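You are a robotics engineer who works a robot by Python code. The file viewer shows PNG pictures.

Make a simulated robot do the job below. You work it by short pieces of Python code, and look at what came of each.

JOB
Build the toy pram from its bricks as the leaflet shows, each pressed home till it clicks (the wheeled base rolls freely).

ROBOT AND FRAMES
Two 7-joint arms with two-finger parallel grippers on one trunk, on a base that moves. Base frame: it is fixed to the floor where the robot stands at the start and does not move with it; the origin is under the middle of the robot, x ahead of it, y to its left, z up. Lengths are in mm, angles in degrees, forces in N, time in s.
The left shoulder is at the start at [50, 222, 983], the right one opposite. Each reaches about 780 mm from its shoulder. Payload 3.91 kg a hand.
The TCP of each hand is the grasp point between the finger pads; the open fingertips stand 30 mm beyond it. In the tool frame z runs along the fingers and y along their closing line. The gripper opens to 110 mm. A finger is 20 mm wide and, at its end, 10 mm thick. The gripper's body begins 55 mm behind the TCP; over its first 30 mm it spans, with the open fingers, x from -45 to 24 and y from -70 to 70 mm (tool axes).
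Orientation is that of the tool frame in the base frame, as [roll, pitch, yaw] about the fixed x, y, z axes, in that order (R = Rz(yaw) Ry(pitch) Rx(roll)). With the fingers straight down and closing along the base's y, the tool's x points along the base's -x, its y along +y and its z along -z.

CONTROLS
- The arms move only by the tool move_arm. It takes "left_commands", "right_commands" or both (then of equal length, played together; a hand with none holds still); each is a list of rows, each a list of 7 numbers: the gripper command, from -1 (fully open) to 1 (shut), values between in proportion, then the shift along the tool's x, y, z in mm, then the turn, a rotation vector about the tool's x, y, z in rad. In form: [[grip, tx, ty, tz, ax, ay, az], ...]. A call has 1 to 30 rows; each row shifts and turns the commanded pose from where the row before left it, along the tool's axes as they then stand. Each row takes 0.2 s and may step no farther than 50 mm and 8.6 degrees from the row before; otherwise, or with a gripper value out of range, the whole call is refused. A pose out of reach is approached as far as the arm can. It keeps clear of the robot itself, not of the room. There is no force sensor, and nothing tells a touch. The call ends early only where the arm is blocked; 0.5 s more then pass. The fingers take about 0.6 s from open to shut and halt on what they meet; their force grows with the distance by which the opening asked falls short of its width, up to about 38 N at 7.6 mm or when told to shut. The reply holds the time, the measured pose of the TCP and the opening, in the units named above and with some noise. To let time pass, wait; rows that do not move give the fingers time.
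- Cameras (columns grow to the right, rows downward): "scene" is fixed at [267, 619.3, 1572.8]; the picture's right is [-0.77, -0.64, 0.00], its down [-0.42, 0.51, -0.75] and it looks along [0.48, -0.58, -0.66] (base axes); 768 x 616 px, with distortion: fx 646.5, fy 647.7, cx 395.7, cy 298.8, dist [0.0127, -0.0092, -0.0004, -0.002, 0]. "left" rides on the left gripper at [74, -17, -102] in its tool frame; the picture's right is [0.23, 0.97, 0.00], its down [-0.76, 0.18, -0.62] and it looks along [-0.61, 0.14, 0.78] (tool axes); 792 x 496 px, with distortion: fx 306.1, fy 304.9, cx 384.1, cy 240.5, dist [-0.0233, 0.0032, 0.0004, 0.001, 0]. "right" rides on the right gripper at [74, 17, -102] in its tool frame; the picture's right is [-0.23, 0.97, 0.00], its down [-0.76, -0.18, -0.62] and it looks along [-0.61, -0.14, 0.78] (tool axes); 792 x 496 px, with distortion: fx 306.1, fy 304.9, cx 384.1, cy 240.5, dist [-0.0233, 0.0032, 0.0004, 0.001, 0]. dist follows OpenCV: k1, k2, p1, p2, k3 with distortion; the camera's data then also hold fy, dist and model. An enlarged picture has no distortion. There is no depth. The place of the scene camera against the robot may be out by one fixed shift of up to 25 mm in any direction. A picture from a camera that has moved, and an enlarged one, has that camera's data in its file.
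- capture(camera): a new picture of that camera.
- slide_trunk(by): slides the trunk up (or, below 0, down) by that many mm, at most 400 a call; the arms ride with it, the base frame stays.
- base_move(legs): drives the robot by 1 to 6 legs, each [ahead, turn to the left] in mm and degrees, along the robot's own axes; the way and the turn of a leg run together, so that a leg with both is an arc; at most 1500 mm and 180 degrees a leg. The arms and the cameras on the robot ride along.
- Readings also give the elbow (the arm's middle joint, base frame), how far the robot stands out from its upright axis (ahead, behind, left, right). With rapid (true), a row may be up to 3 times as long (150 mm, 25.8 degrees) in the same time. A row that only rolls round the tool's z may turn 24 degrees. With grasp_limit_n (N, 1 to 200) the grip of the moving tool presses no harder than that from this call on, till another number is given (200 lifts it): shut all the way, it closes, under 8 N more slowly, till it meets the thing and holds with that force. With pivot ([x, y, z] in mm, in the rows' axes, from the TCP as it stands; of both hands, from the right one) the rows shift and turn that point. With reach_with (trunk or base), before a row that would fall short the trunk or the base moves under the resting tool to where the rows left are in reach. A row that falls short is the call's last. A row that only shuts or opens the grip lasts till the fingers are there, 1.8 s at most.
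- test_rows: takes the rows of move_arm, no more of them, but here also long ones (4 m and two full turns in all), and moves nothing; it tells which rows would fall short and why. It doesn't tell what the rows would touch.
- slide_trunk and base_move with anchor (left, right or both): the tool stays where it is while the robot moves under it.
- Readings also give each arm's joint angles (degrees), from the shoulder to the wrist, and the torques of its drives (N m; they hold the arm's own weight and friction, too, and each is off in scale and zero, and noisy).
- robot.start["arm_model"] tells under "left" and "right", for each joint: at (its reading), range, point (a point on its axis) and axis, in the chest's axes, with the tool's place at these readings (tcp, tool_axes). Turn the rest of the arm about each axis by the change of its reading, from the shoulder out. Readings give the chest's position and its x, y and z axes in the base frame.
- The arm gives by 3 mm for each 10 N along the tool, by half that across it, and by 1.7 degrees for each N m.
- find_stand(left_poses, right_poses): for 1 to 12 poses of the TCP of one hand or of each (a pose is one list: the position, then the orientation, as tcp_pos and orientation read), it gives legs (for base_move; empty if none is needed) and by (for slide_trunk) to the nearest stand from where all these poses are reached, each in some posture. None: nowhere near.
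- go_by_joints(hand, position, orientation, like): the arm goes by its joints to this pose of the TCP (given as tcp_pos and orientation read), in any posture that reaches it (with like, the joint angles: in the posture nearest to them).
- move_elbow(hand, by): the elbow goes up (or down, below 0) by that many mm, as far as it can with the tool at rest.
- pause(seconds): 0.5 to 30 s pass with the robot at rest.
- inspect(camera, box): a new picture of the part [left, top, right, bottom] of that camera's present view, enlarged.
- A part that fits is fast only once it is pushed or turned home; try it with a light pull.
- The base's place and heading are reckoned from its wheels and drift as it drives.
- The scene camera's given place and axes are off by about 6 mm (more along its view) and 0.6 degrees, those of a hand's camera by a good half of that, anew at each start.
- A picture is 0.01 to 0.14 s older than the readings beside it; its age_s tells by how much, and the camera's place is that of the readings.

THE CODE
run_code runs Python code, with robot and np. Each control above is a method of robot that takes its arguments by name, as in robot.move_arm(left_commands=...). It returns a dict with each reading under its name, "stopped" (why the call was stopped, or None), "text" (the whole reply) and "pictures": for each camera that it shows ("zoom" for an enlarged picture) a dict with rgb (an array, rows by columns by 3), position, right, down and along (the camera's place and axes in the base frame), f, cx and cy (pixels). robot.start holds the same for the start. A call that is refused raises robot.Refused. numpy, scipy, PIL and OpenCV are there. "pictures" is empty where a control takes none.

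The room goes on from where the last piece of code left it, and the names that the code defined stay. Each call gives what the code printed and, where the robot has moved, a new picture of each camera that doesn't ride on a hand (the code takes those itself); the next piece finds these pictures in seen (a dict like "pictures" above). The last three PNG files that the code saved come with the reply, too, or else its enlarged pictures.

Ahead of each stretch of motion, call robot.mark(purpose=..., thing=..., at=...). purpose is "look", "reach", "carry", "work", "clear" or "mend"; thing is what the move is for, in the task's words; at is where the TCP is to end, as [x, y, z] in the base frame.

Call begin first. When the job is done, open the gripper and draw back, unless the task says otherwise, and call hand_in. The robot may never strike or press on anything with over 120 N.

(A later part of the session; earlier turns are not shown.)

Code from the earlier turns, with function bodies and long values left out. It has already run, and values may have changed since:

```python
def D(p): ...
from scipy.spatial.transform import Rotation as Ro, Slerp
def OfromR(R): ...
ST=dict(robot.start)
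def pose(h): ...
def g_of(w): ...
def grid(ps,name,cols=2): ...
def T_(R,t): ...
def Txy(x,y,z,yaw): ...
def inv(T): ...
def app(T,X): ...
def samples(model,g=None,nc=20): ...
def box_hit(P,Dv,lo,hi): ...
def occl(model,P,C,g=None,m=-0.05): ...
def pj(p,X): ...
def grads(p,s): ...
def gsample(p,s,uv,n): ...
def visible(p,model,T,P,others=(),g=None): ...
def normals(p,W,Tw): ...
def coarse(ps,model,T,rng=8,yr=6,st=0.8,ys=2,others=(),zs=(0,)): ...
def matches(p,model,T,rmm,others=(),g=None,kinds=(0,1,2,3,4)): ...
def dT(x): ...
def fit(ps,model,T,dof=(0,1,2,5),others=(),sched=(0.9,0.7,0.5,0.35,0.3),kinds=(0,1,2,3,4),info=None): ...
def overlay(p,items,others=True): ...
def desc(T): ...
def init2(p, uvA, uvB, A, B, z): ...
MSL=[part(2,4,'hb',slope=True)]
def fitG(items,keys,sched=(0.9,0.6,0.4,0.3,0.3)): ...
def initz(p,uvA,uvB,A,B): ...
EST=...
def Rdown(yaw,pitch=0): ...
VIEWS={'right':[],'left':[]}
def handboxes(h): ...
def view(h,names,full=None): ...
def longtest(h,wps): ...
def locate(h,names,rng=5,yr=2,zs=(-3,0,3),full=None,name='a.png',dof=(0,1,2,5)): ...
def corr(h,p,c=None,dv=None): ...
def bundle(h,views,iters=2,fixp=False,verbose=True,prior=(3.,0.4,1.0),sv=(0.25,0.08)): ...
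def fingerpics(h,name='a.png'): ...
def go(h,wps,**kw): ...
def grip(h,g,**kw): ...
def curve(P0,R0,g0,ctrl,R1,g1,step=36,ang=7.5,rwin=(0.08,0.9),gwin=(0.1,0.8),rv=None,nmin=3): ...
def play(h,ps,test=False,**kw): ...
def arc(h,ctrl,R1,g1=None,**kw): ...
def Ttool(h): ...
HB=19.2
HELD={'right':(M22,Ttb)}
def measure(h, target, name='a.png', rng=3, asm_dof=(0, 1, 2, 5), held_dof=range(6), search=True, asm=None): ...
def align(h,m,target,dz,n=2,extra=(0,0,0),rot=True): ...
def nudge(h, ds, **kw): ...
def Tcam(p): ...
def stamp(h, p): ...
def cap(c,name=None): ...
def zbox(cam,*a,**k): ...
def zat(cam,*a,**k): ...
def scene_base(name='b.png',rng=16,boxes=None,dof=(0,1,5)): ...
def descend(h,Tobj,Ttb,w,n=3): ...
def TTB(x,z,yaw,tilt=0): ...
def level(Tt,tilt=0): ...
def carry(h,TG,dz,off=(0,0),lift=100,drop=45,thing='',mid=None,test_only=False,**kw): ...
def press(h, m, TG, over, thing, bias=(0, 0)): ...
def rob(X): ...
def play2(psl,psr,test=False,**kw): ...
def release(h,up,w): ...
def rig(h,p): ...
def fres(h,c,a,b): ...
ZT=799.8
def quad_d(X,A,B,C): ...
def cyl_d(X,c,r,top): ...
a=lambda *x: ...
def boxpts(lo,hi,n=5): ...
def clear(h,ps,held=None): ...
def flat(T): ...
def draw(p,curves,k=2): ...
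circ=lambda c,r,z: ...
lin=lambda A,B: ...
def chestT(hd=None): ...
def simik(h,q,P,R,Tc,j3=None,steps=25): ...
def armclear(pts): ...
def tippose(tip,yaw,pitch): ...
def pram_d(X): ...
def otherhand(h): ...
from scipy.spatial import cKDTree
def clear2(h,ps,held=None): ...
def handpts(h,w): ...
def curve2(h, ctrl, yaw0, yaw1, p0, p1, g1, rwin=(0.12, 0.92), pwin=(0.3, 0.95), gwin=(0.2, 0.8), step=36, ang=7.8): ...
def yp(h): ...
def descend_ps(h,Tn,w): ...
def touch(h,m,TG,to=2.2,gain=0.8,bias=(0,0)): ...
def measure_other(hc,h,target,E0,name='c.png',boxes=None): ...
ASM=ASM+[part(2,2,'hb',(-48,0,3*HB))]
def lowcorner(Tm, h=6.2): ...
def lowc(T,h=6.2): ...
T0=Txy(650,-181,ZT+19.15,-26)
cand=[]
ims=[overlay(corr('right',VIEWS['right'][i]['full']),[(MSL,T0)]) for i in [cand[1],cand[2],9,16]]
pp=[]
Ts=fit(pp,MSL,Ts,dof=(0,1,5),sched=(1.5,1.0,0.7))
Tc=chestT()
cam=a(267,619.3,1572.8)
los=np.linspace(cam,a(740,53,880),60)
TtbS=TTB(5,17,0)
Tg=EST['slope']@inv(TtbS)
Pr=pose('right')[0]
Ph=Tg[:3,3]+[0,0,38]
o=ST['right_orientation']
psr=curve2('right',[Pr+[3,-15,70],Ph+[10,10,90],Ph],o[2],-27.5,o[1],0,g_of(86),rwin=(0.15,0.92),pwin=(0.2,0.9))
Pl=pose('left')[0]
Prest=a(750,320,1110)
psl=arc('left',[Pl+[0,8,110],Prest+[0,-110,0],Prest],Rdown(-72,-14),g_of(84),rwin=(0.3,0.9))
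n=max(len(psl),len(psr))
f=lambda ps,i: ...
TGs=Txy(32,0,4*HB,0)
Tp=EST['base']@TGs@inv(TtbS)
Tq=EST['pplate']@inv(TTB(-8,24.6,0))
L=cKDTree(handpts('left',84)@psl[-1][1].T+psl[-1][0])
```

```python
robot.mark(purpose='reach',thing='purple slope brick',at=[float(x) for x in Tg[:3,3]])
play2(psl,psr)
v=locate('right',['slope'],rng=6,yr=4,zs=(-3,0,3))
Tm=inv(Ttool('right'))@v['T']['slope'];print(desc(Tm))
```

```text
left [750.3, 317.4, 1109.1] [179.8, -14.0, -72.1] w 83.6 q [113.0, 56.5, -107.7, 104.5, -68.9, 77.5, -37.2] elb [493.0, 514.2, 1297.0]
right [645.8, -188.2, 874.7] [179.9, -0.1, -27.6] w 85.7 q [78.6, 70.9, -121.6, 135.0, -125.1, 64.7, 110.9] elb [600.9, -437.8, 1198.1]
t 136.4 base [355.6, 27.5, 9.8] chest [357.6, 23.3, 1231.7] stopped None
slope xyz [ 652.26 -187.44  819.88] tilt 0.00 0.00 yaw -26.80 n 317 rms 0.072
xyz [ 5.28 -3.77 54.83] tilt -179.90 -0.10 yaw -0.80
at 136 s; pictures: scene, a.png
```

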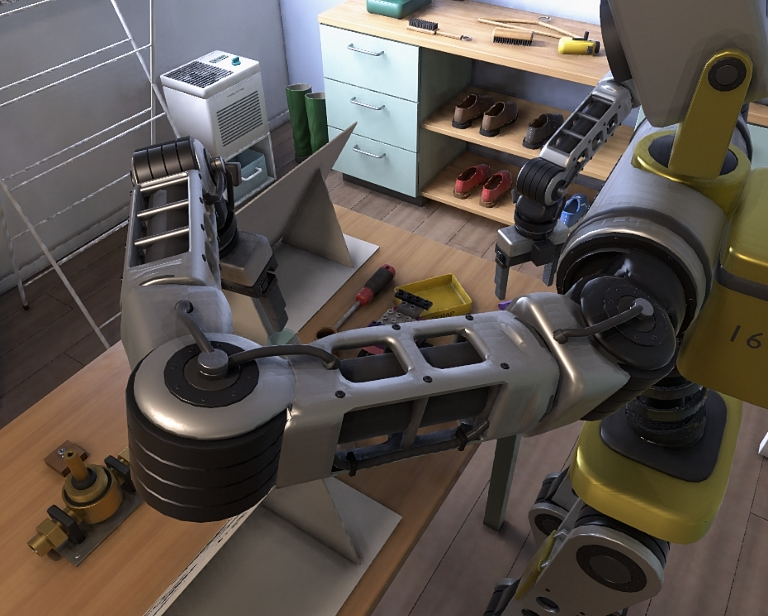

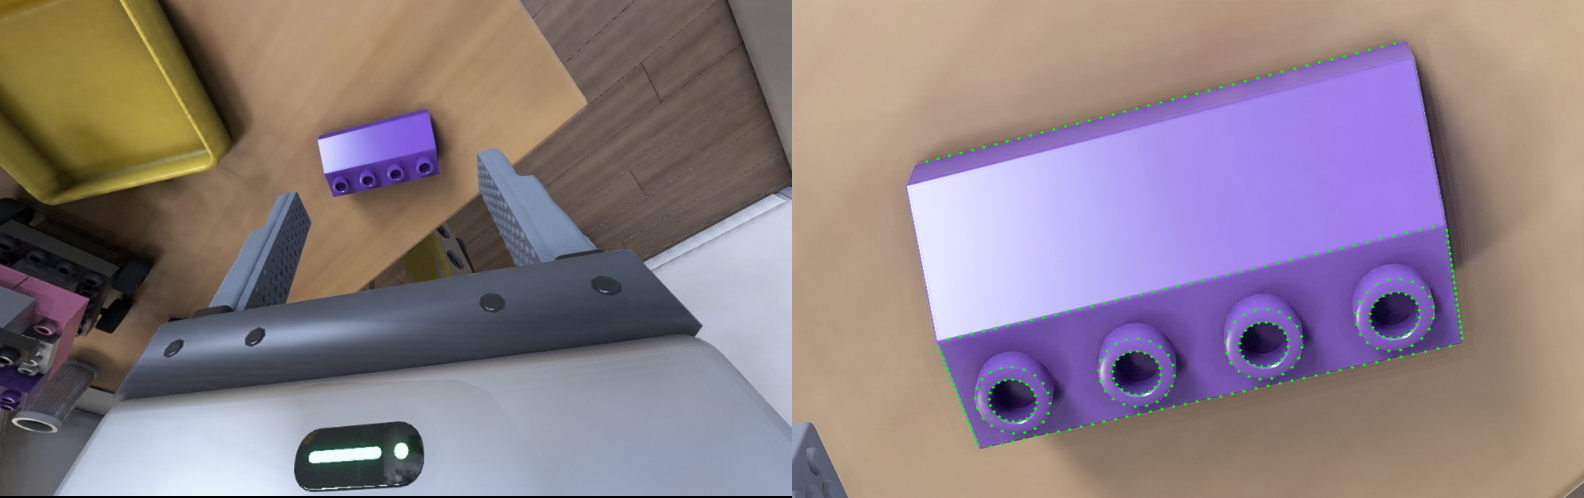

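```python
EST['slope']=v['T']['slope'];TtbS=TTB(4,16,0)
descend('right',EST['slope'],TtbS,80)
v=locate('right',['slope'],rng=3,yr=2,zs=(-1,0,1));Tm=inv(Ttool('right'))@v['T']['slope'];print(desc(Tm))
if abs(Tm[1,3])<3 and abs(Tm[0,3]-4)<2.5 and abs(Tm[2,3]-16)<2.5:
    grip('right',1.0)
    EST['slope']=v['T']['slope'];v=locate('right',['slope'],rng=3,yr=2,zs=(0,));Tm=inv(Ttool('right'))@v['T']['slope'];print(desc(Tm))
    HELD['right']=(MSL,Tm)
    ps=carry('right',TGs,17,lift=190,drop=60,thing='purple slope brick',test_only=True);clear2('right',ps,(MSL,Tm,62))
```

```text
right at [ 647.6 -184.8  836.6] err [-1.09  0.83  0.72] rot err [-0.22  0.22 -0.  ] w 80.2 t 137.7 q [73.6, 67.0, -121.6, 130.0, -128.8, 61.3, 112.1] elb [611.8, -430.8, 1177.6] chest z 1224.0
slope xyz [ 651.35 -187.36  819.21] tilt 0.00 0.00 yaw -26.87 n 311 rms 0.073
xyz [ 4.54  0.5  17.38] tilt -179.70 0.10 yaw 0.08
right grip 62.3 [647.5, -184.8, 836.7] None
slope xyz [ 651.35 -187.01  819.23] tilt 0.00 0.00 yaw -26.81 n 270 rms 0.083
xyz [ 4.46  0.14 17.47] tilt -179.70 0.10 yaw 0.01
[[ 647.81 -183.83  856.    179.7     0.1   -26.8 ]
 [ 650.2  -176.47  890.22  179.7     0.1   -26.8 ]
 [ 652.54 -169.28  907.29  179.69    0.1   -19.88]
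 [ 655.34 -160.68  921.81  179.68    0.1   -12.55]
 [ 658.71 -150.29  934.98  179.68    0.1    -5.23]
 [ 662.59 -138.36  946.62  179.67    0.11    2.1 ]
 [ 666.87 -125.17  956.66  179.66    0.11    9.42]
 [ 671.46 -111.02  965.12  179.65    0.12   16.75]
 [ 676.3   -96.13  972.05  179.65    0.12   24.07]
 [ 681.31  -80.72  977.57  179.64    0.13   31.4 ]
 [ 686.43  -64.93  981.76  179.64    0.14   38.72]
 [ 691.64  -48.89  984.69  179.64    0.15   46.05]
 [ 696.91  -32.69  986.44  179.63    0.15   53.38]
 [ 702.19  -16.41  987.01  179.63    0.16   60.7 ]
 [ 707.48   -0.14  986.41  179.63    0.17   68.03]
 [ 712.74   16.05  984.56  179.63    0.18   75.35]
 [ 717.93   32.04  981.33  179.64    0.19   82.68]
 [ 723.     47.63  976.42  179.64    0.2    90.  ]
 [ 727.79   62.39  969.24  179.64    0.2    97.33]
 [ 732.78   77.77  954.24  179.64    0.2    98.38]
 [ 733.63   80.36  944.17  179.64    0.2    98.38]]
('every row is in reach', 21)
clearance {'brown': 67, 'tray': 42, 'pram': 12}
to other hand 102
at 139 s; pictures: scene, a.png
```

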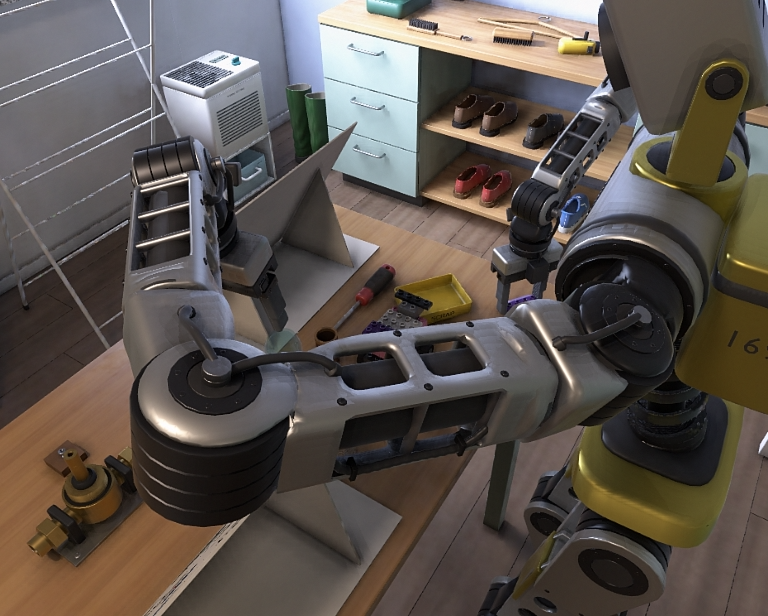

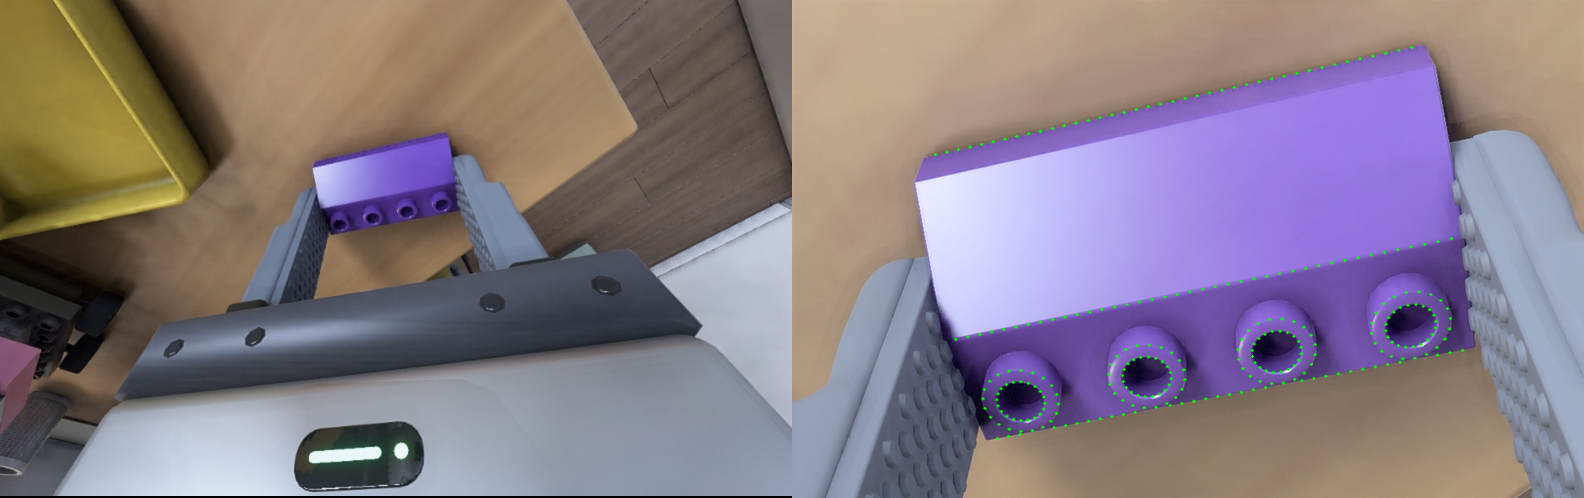

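```python
carry('right',TGs,17,lift=180,drop=55,thing='purple slope brick')
m=measure('right',TGs,rng=6)
```

```text
right at [736.   81.2 945. ] err [2.37 0.84 0.83] rot err [ 0.31 -0.   -0.28] w 62.3 t 143.2 q [89.6, 15.4, -106.5, 100.7, -94.0, 73.8, -2.2] elb [743.3, -193.9, 1214.3] chest z 1224.0
held in tool xyz [ 4.55  0.19 17.35] tilt -179.70 -0.12 yaw -0.05 n 273 rms 0.076
base xyz [738.54  56.17 833.03] tilt -0.06 0.10 yaw 98.30 n 1211 rms 0.160
held vs target xyz [-2.46 -1.52 17.88] tilt -0.05 -0.09 yaw -0.15
at 143 s; pictures: scene, a.png
```

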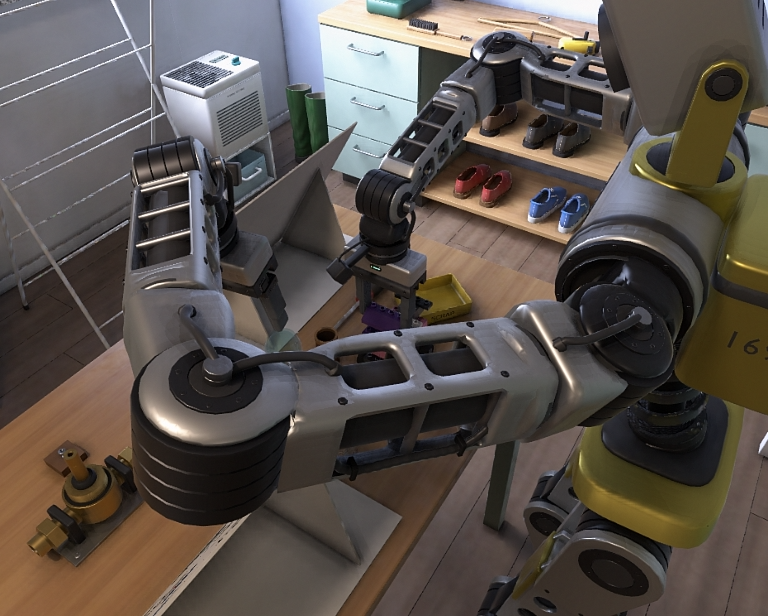

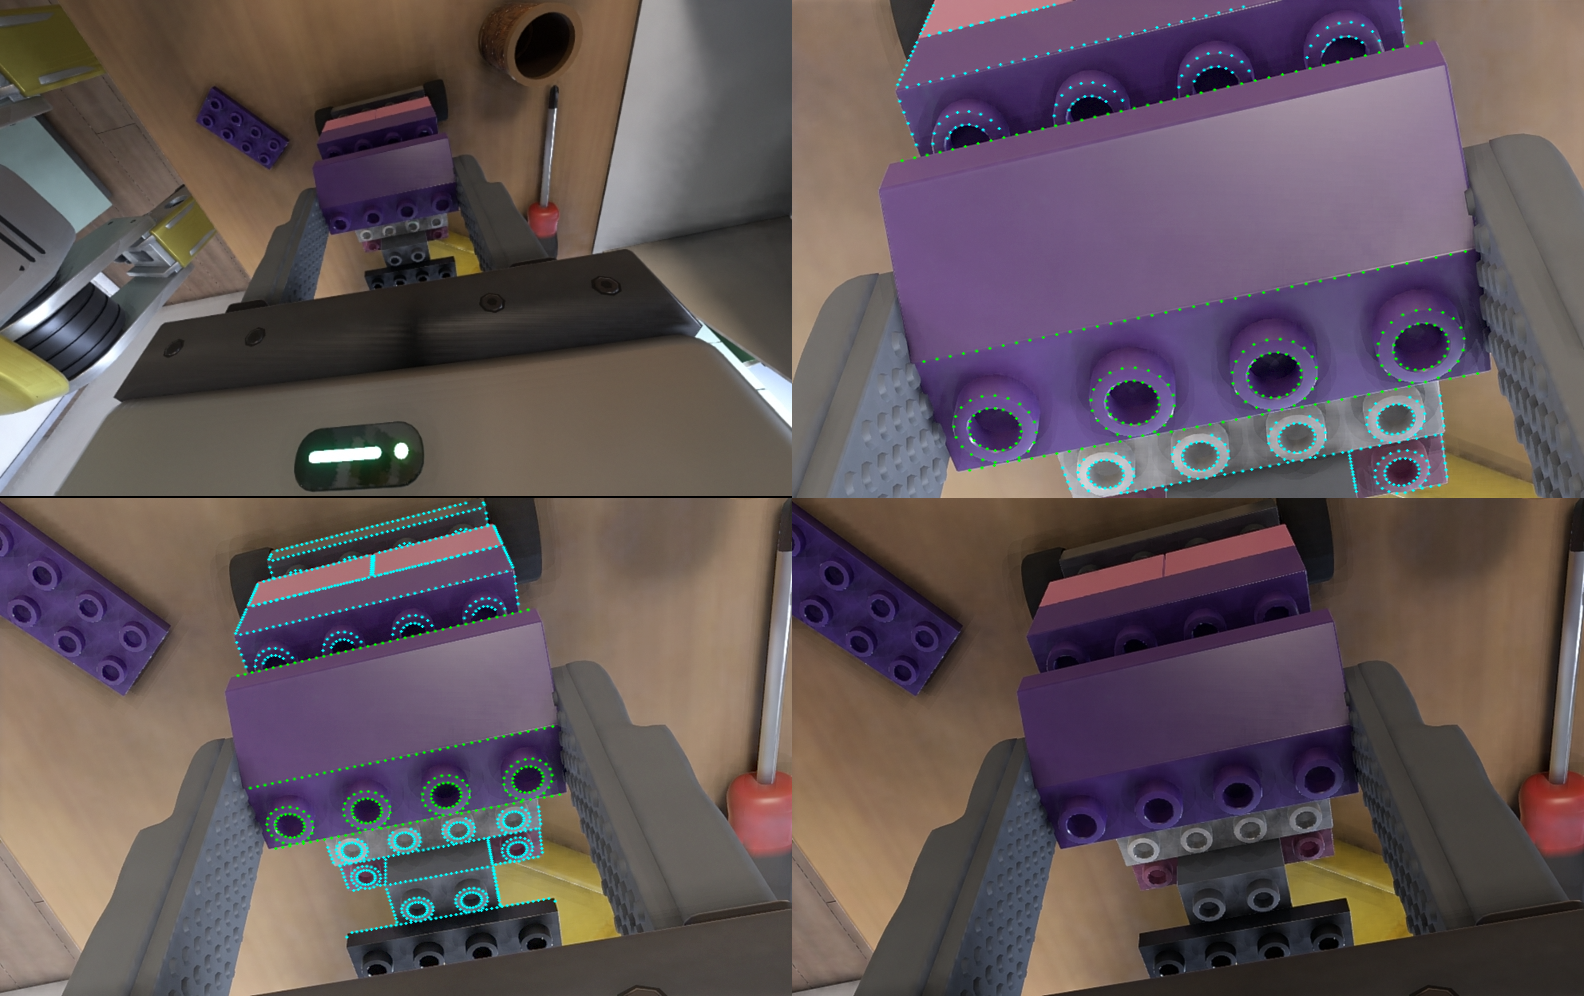

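```python
vp=locate('right',['pplate'],rng=5,yr=2,name='d.png');EST['pplate']=vp['T']['pplate']
m=measure('right',TGs,search=False,asm_dof=range(6))
align('right',m,TGs,6.5)
m=measure('right',TGs,rng=2,asm_dof=range(6))
```

```text
pplate xyz [623.4   83.84 808.02] tilt 0.00 0.00 yaw 44.46 n 509 rms 0.076
held in tool xyz [ 4.54  0.18 17.36] tilt -179.68 -0.09 yaw -0.04 n 272 rms 0.072
base xyz [738.42  56.53 833.31] tilt 0.04 -0.26 yaw 98.25 n 1245 rms 0.133
held vs target xyz [-2.24 -1.39 17.41] tilt -0.13 0.25 yaw -0.11
right at [732.9  82.8 934.8] err [-1.44 -0.4   0.72] rot err [-0.31 -0.27  0.29] w 62.3 t 144.0 q [88.6, 14.9, -107.2, 100.4, -95.2, 73.0, -1.9] elb [743.8, -194.3, 1211.4] chest z 1224.0
held in tool xyz [ 4.51  0.18 17.4 ] tilt -179.61 -0.07 yaw -0.01 n 272 rms 0.070
base xyz [738.06  56.49 832.33] tilt 0.04 -0.25 yaw 98.23 n 981 rms 0.132
held vs target xyz [-0.33  1.09  8.14] tilt -0.15 0.33 yaw 0.28
at 144 s; pictures: scene, d.png, a.png
```

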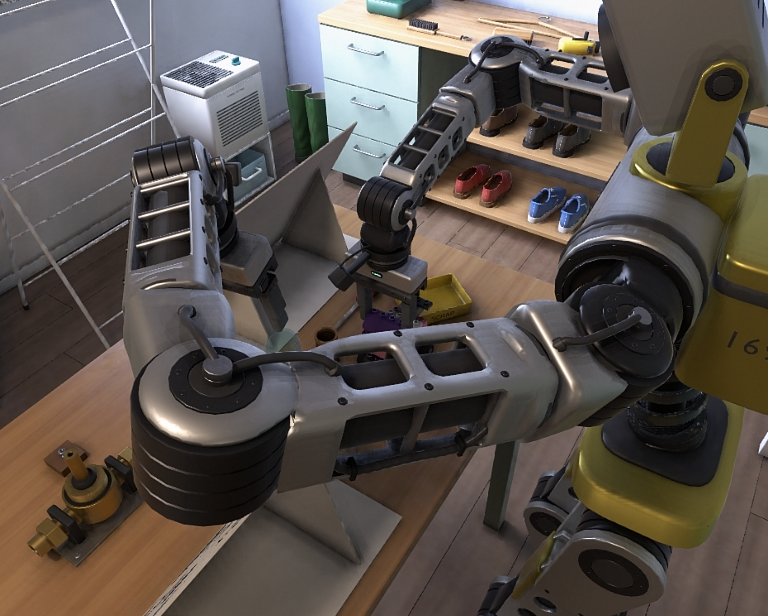

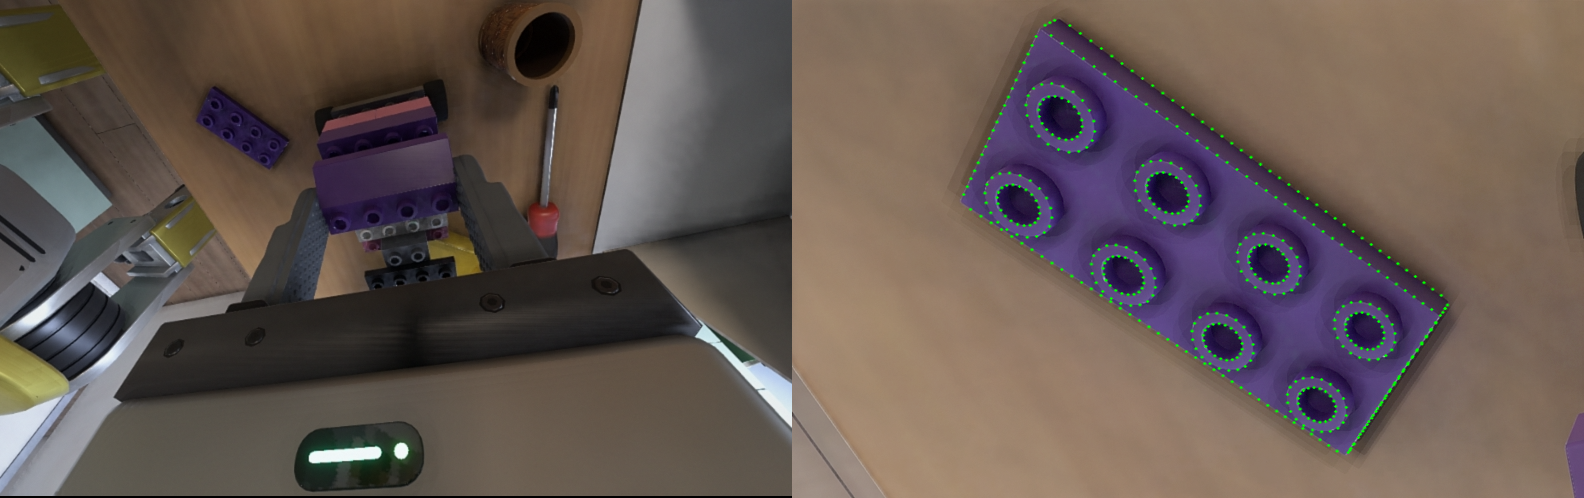

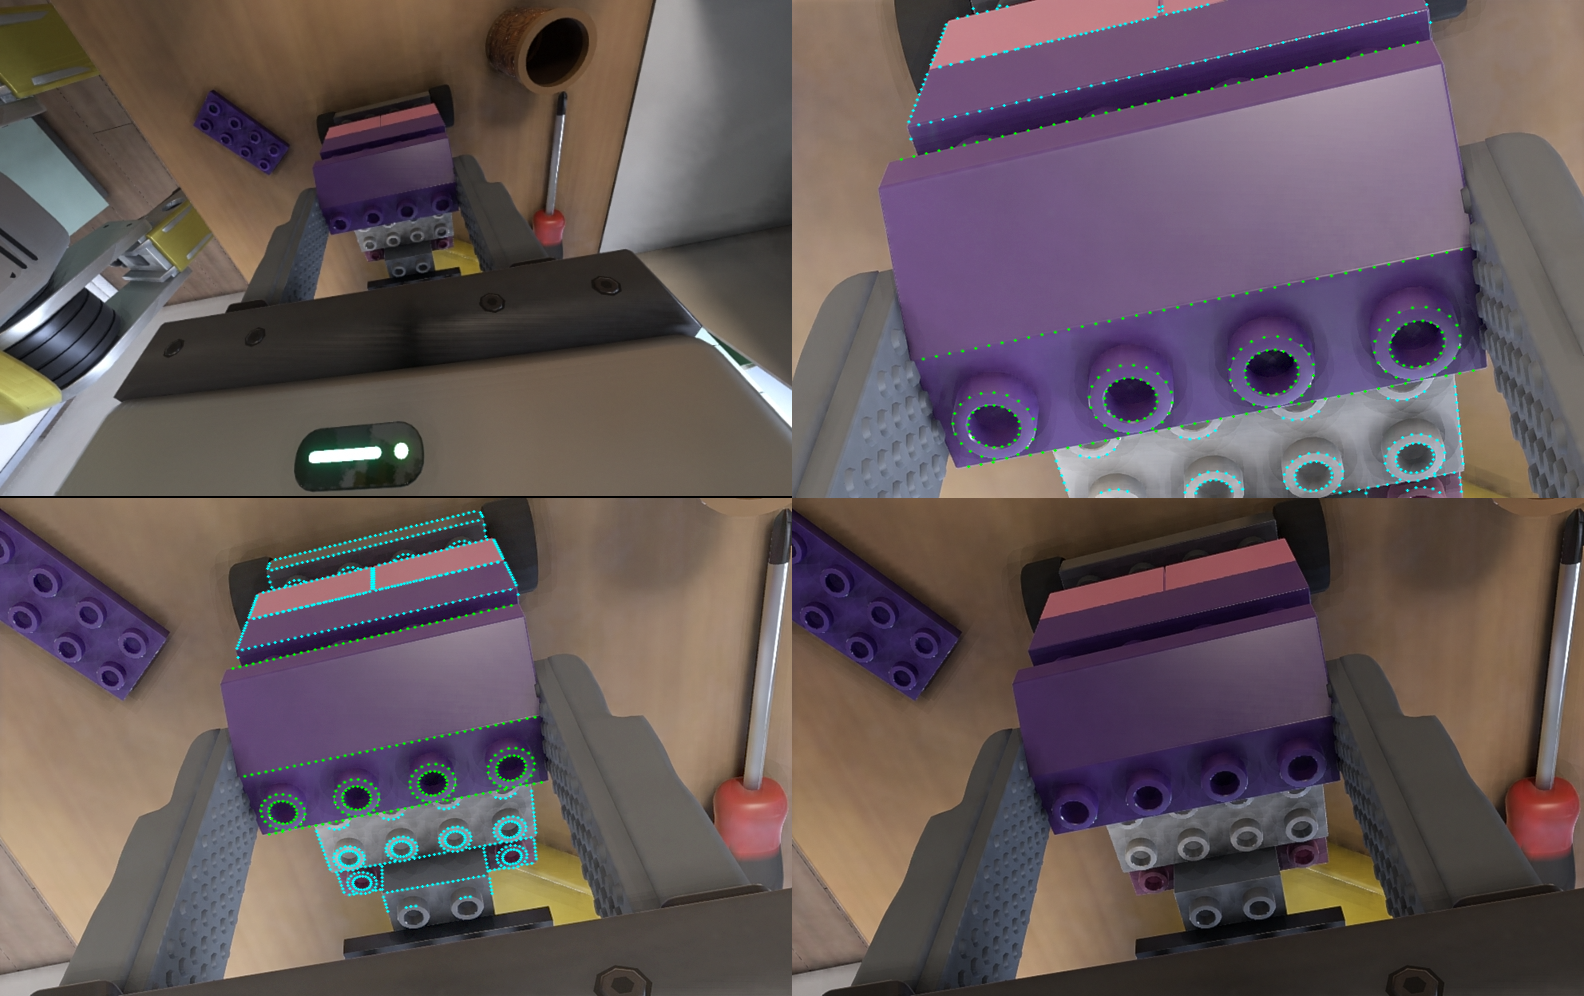

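```python
touch('right',m,TGs,to=3.2,gain=0.9)
m=measure('right',TGs,rng=2,asm_dof=range(6))
```

```text
right asked [ 0.92  0.43 -4.94] went [ 0.5  0.2 -4. ] at [733.4  83.  930.8] [179.6, -0.1, 98.6] w 62.3 stopped None t 144.6 tq [10.89, 1.23, 4.42, 0.35, 0.03, -0.18, 0.14]
held in tool xyz [ 4.54  0.18 17.35] tilt -179.69 -0.13 yaw -0.05 n 272 rms 0.068
base xyz [738.27  57.28 832.69] tilt 0.05 -0.27 yaw 98.31 n 1018 rms 0.135
held vs target xyz [-0.88  0.89  3.82] tilt -0.13 0.31 yaw 0.34
at 145 s; pictures: scene, a.png
```

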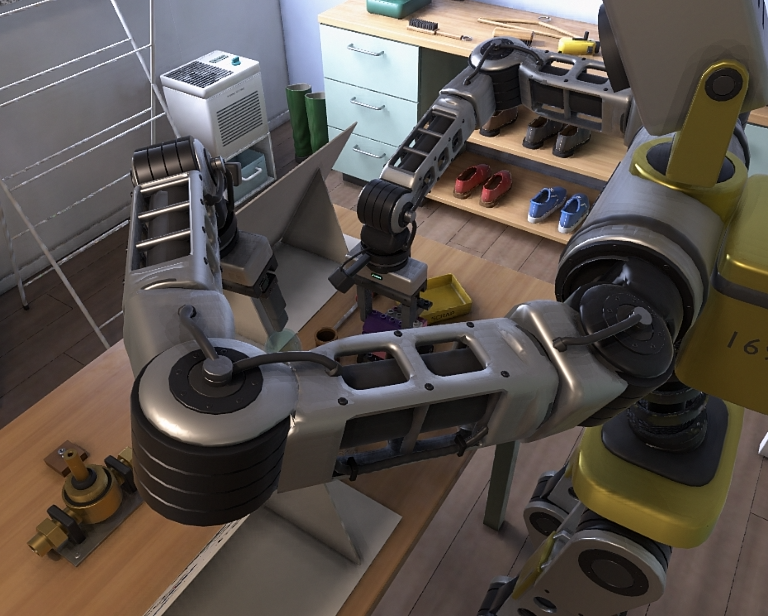

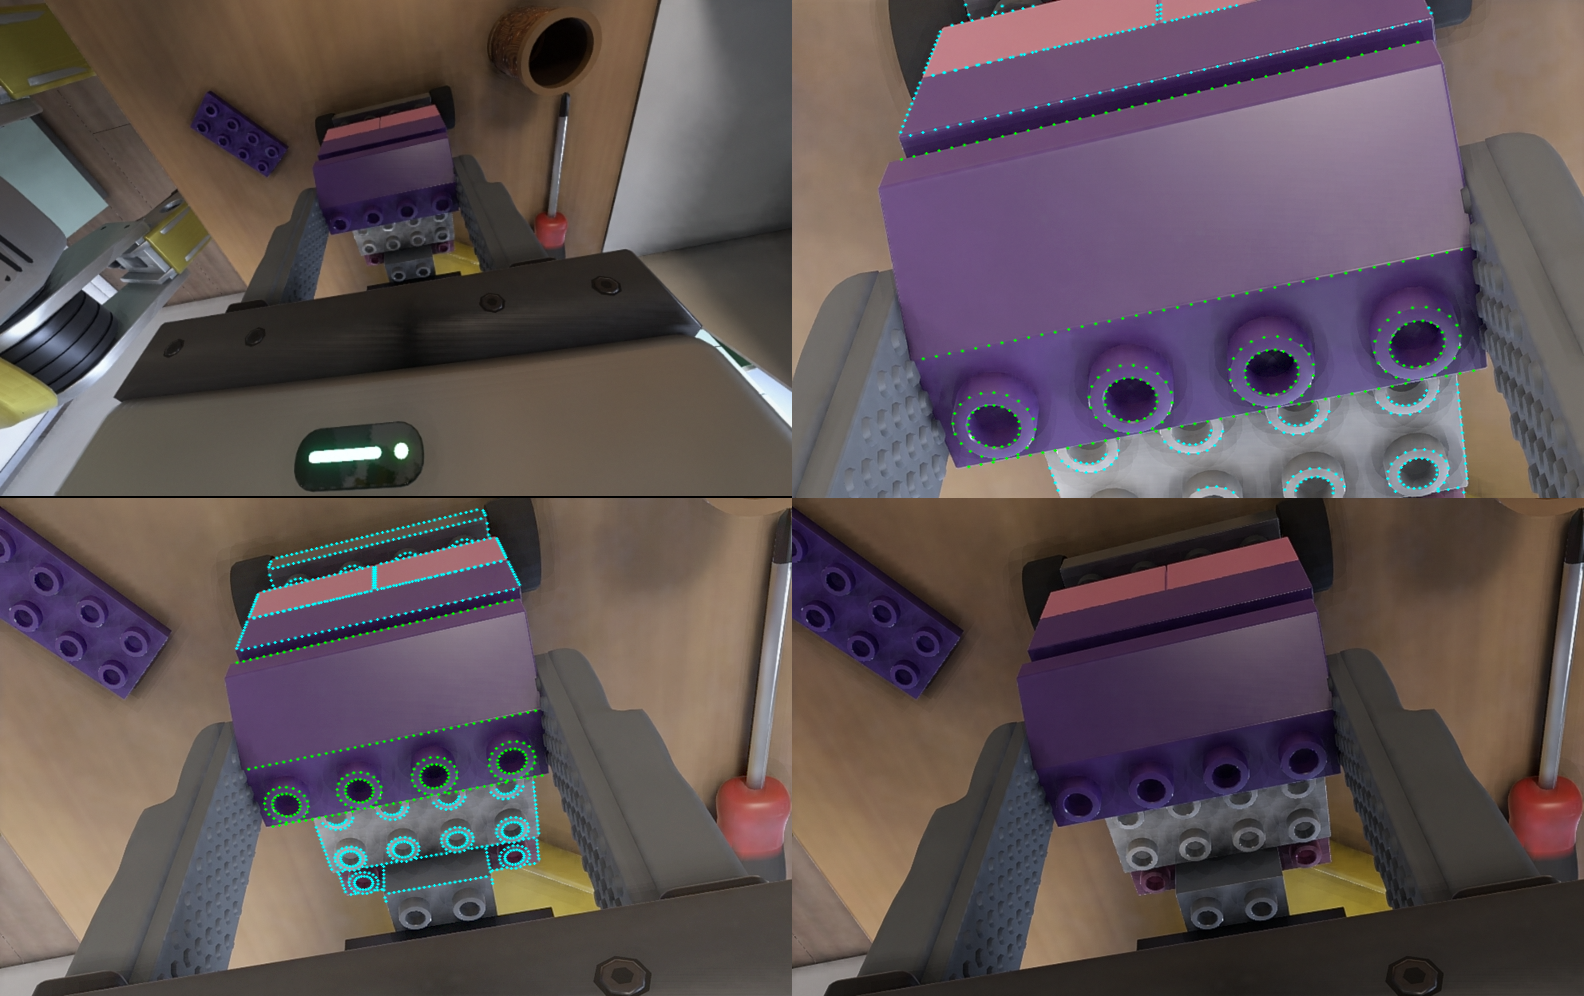

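```python
Tg=m['Ta']@TGs;e=m['E'][:3,3];d=-(Tg[:3,:3]@np.array([e[0],e[1],0]))
nudge('right',[d+[0,0,0.8]])
m=measure('right',TGs,rng=2,asm_dof=range(6))
```

```text
right asked [0.75 1.   0.8 ] went [1.  0.6 0.3] at [734.4  83.6 931.1] [179.7, 0.0, 98.4] w 62.3 stopped None t 145.1 tq [12.28, 0.54, 4.98, 0.24, -0.13, -0.07, 0.18]
held in tool xyz [ 4.54  0.18 17.34] tilt -179.68 -0.12 yaw -0.05 n 273 rms 0.069
base xyz [737.79  57.44 833.03] tilt 0.06 -0.17 yaw 98.19 n 1030 rms 0.133
held vs target xyz [-0.84 -0.54  3.83] tilt -0.05 0.30 yaw 0.26
at 145 s; pictures: scene, a.png
```

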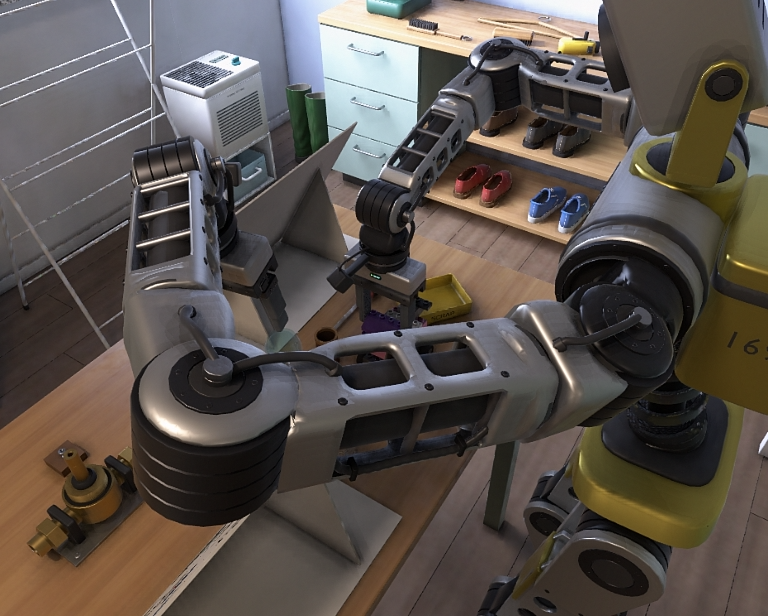

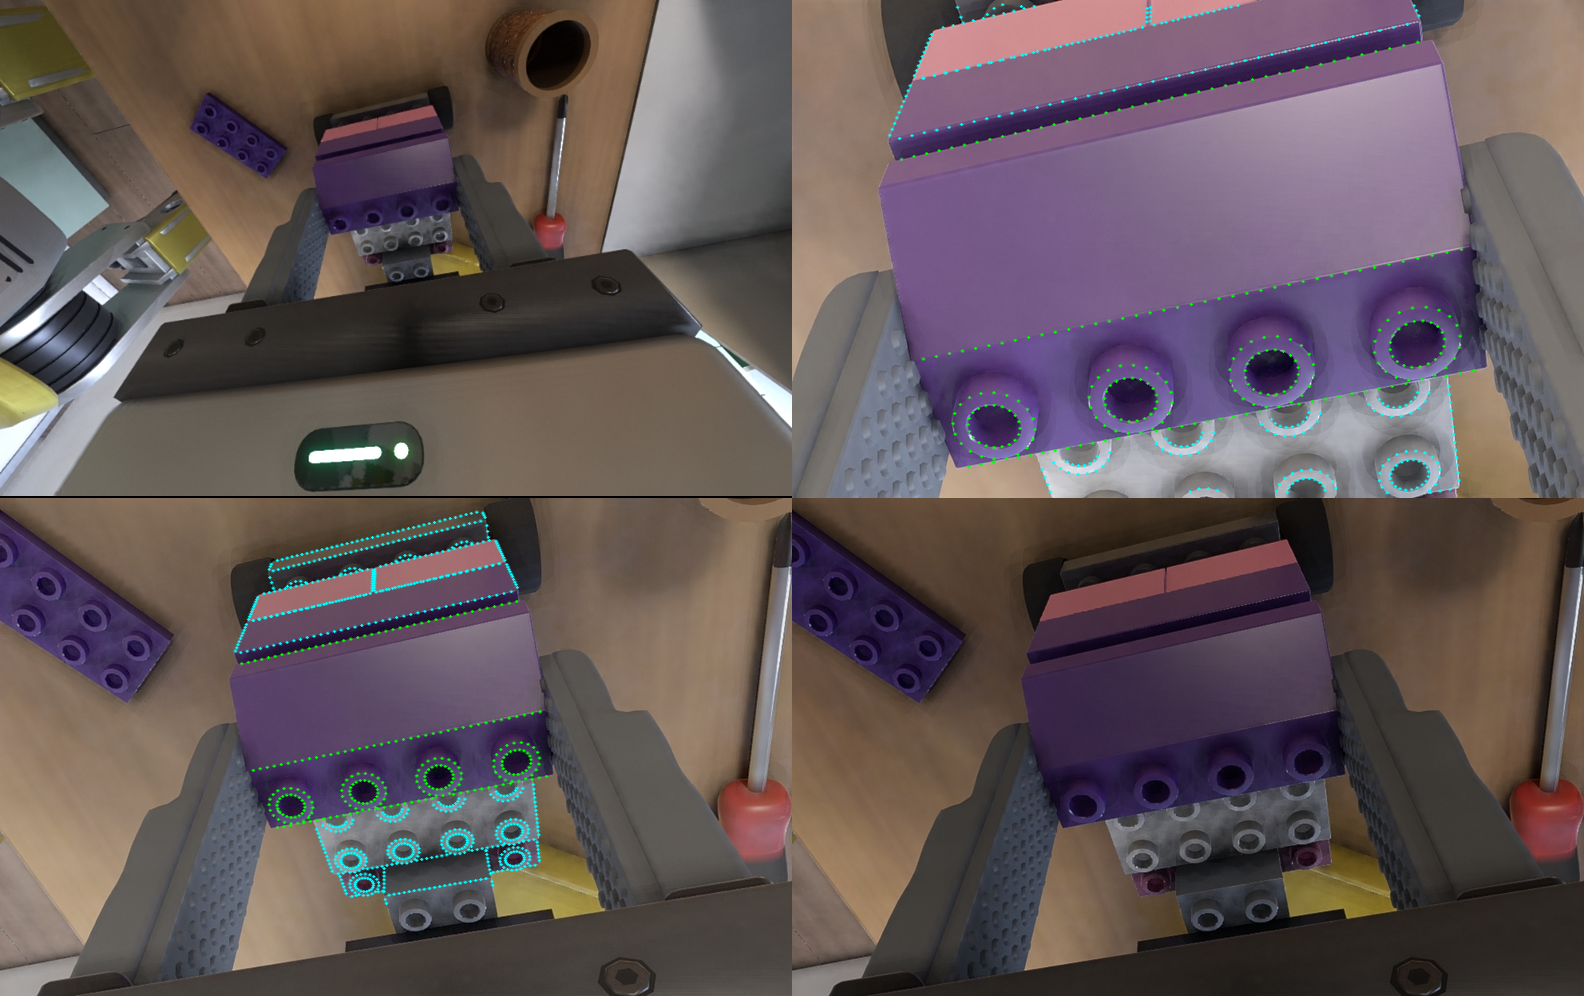

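```python
Tg=m['Ta']@TGs;e=m['E'][:3,3];d=-(Tg[:3,:3]@np.array([e[0]+0.1,e[1]*0.8,0]))
nudge('right',[[0,0,1.5],d])
m=measure('right',TGs,rng=2,asm_dof=range(6))
```

```text
right asked [-0.53  0.67  1.5 ] went [1.2 1.6 0.4] at [735.6  85.2 931.5] [179.5, 0.0, 98.5] w 62.3 stopped None t 145.9 tq [11.72, 0.36, 5.16, 0.63, 0.02, -0.12, 0.24]
held in tool xyz [ 4.55  0.18 17.33] tilt -179.70 -0.13 yaw -0.06 n 273 rms 0.069
base xyz [739.15  57.28 832.38] tilt 0.05 -0.15 yaw 98.28 n 1006 rms 0.127
held vs target xyz [ 0.91 -0.76  4.91] tilt -0.24 0.29 yaw 0.27
at 146 s; pictures: scene, a.png
```

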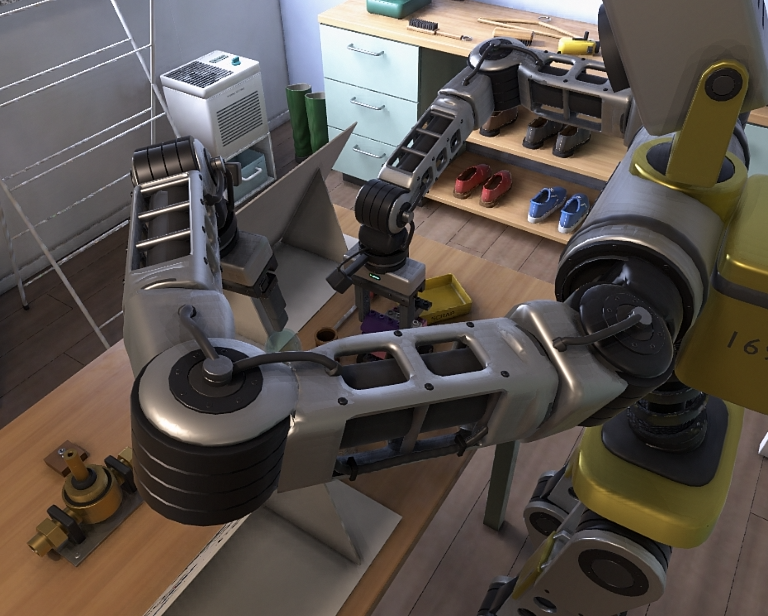

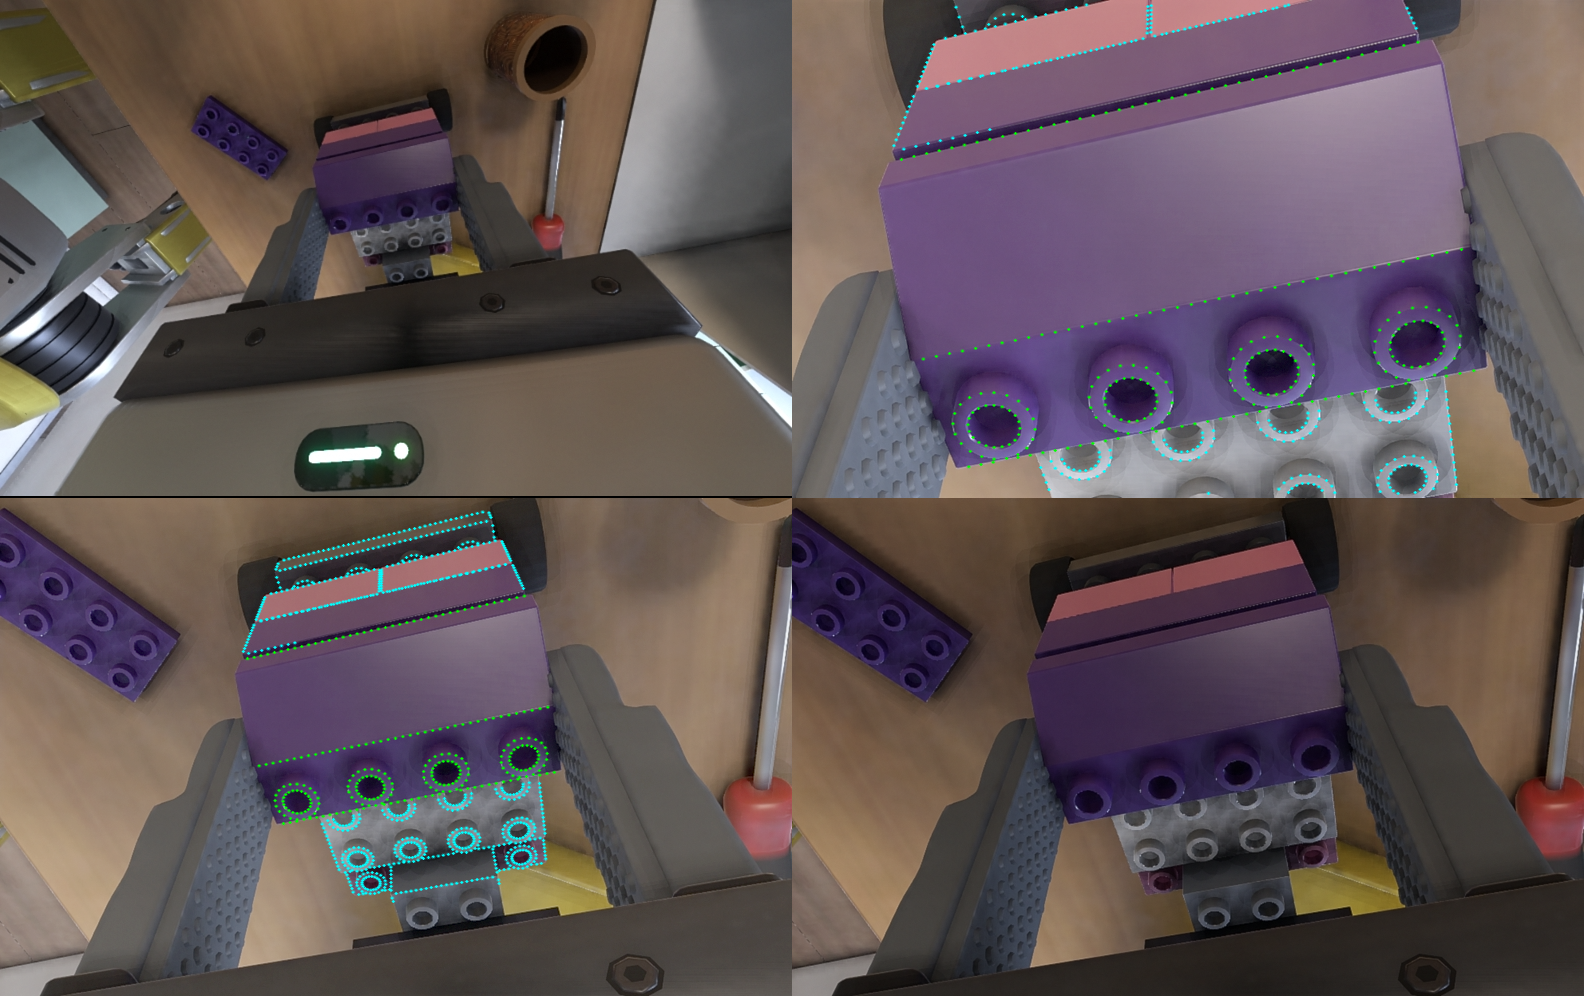

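```python
Tg=m['Ta']@TGs;e=m['E'][:3,3];d=-0.3*(Tg[:3,:3]@np.array([e[0],e[1],0]))
nudge('right',[d+[0,0,-2.6]])
m=measure('right',TGs,rng=2,asm_dof=range(6))
```

```text
right asked [-0.19 -0.3  -2.6 ] went [-1.  -1.1 -1.1] at [734.6  84.1 930.4] [179.6, 0.0, 98.6] w 62.3 stopped None t 146.4 tq [10.45, 1.08, 3.8, 0.55, 0.02, -0.18, 0.17]
held in tool xyz [ 4.63  0.16 17.19] tilt 179.77 0.31 yaw -0.47 n 271 rms 0.071
base xyz [738.6   55.99 832.25] tilt 0.05 -0.15 yaw 98.32 n 1006 rms 0.127
held vs target xyz [ 1.23 -0.31  4.08] tilt -0.68 -0.16 yaw 0.75
at 146 s; pictures: scene, a.png
```

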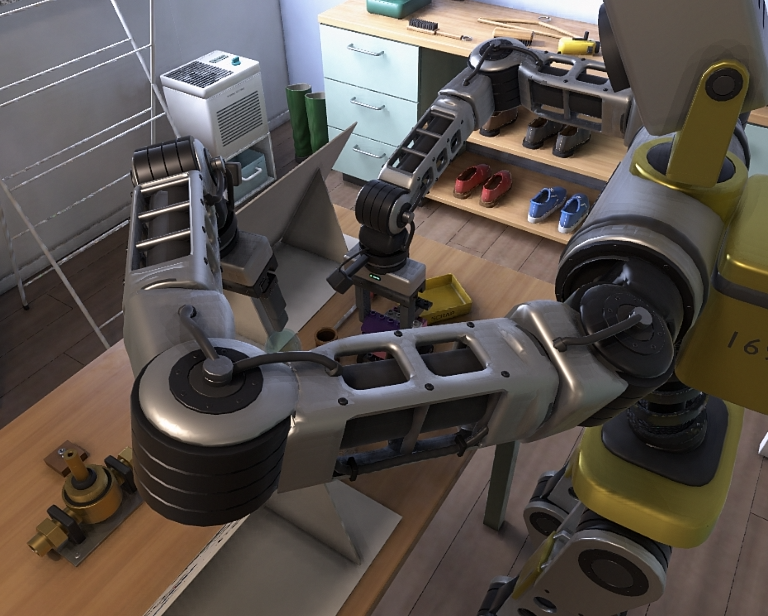

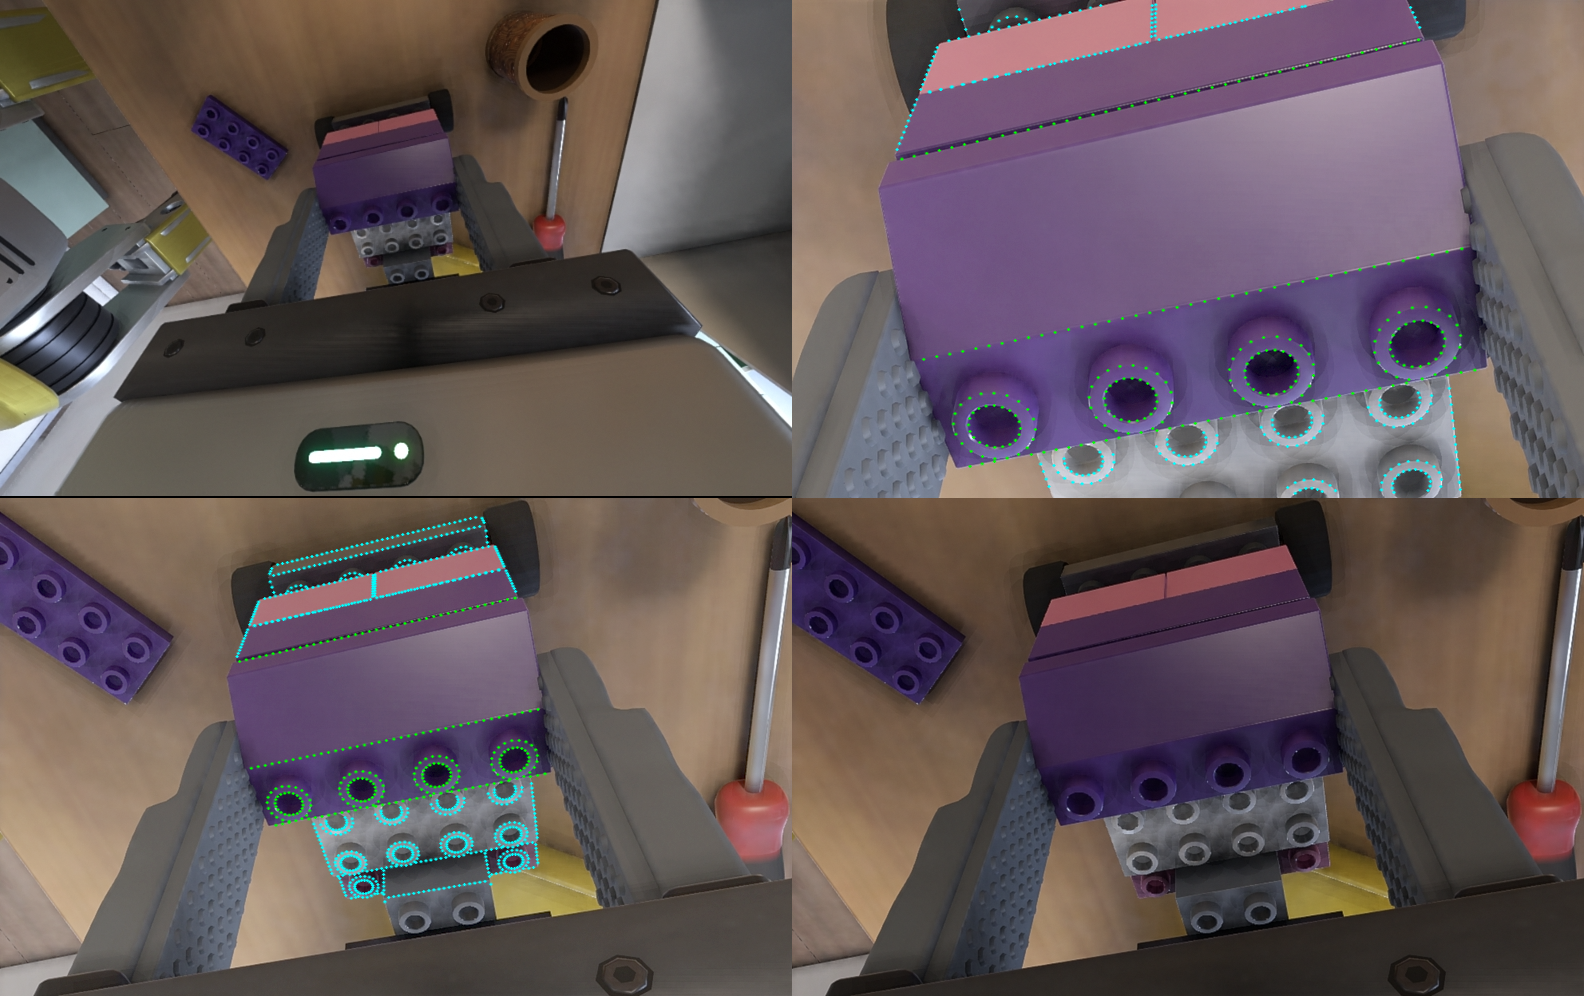

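```python
HELD['right']=(MSL,T_(Ro.from_euler('xyz',[-179.69,-0.12,-0.05],degrees=True).as_matrix(),[4.54,0.18,17.35]))
def measure_fixed(h,TG,name='a.png'):
    # the held part's place in the hand is taken as known; only the pram is fitted
    model,Ttb=HELD[h];full=cap(h);bx=handboxes(h);Tw=Ttool(h);Th=Tw@Ttb;Ta=EST['base'];fc=corr(h,full)
    ph=zbox(h,fc,model,Th,mar=4);pa=zbox(h,fc,ASM,Ta,mar=3);ph['boxes']=pa['boxes']=bx;qs=[corr(h,ph),corr(h,pa)]
    Ta=coarse(qs[1:],ASM,Ta,rng=2.4,st=0.6,yr=1,ys=1,zs=(-1,0,1),others=[(model,Th)]);i2={};Ta=fit(qs,ASM,Ta,dof=range(6),others=[(model,Th)],info=i2)
    EST['base']=Ta;E=inv(Ta@TG)@Th;print('base',desc(Ta),i2['n'],round(i2['rms'],3));print('held vs target',desc(E))
    grid([overlay(qs[0],[(model,Th),(ASM,Ta)]),ph['rgb']],name)
    return dict(E=E,Th=Th,Ta=Ta,ph=ph,pa=pa,full=full,tcp=pose(h))
m=measure_fixed('right',TGs,'d.png')
Tg=m['Ta']@TGs;e=m['E'][:3,3];d=-(Tg[:3,:3]@np.array([e[0]+0.1,e[1]*0.5,0]))
robot.mark(purpose='mend',thing='purple slope brick',at=[float(x) for x in pose('right')[0]+d])
nudge('right',[[0,0,3.0],d,[0,0,0],[0,0,-3.0]])
m=measure_fixed('right',TGs)
```

```text
base xyz [738.64  55.99 832.26] tilt 0.00 -0.14 yaw 98.35 1013 0.127
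held vs target xyz [ 1.14 -0.37  3.91] tilt -0.09 0.26 yaw 0.30
right asked [-0.   -1.25 -0.  ] went [ 0.1 -0.4  0.4] at [734.7  83.7 930.8] [179.5, -0.1, 98.5] w 62.3 stopped None t 147.6 tq [10.03, 0.31, 3.49, 0.39, -0.07, -0.16, 0.19]
base xyz [739.17  56.87 833.52] tilt -0.01 -0.17 yaw 98.50 1059 0.128
held vs target xyz [0.01 0.12 3.04] tilt -0.18 0.19 yaw 0.05
at 148 s; pictures: scene, d.png, a.png
```

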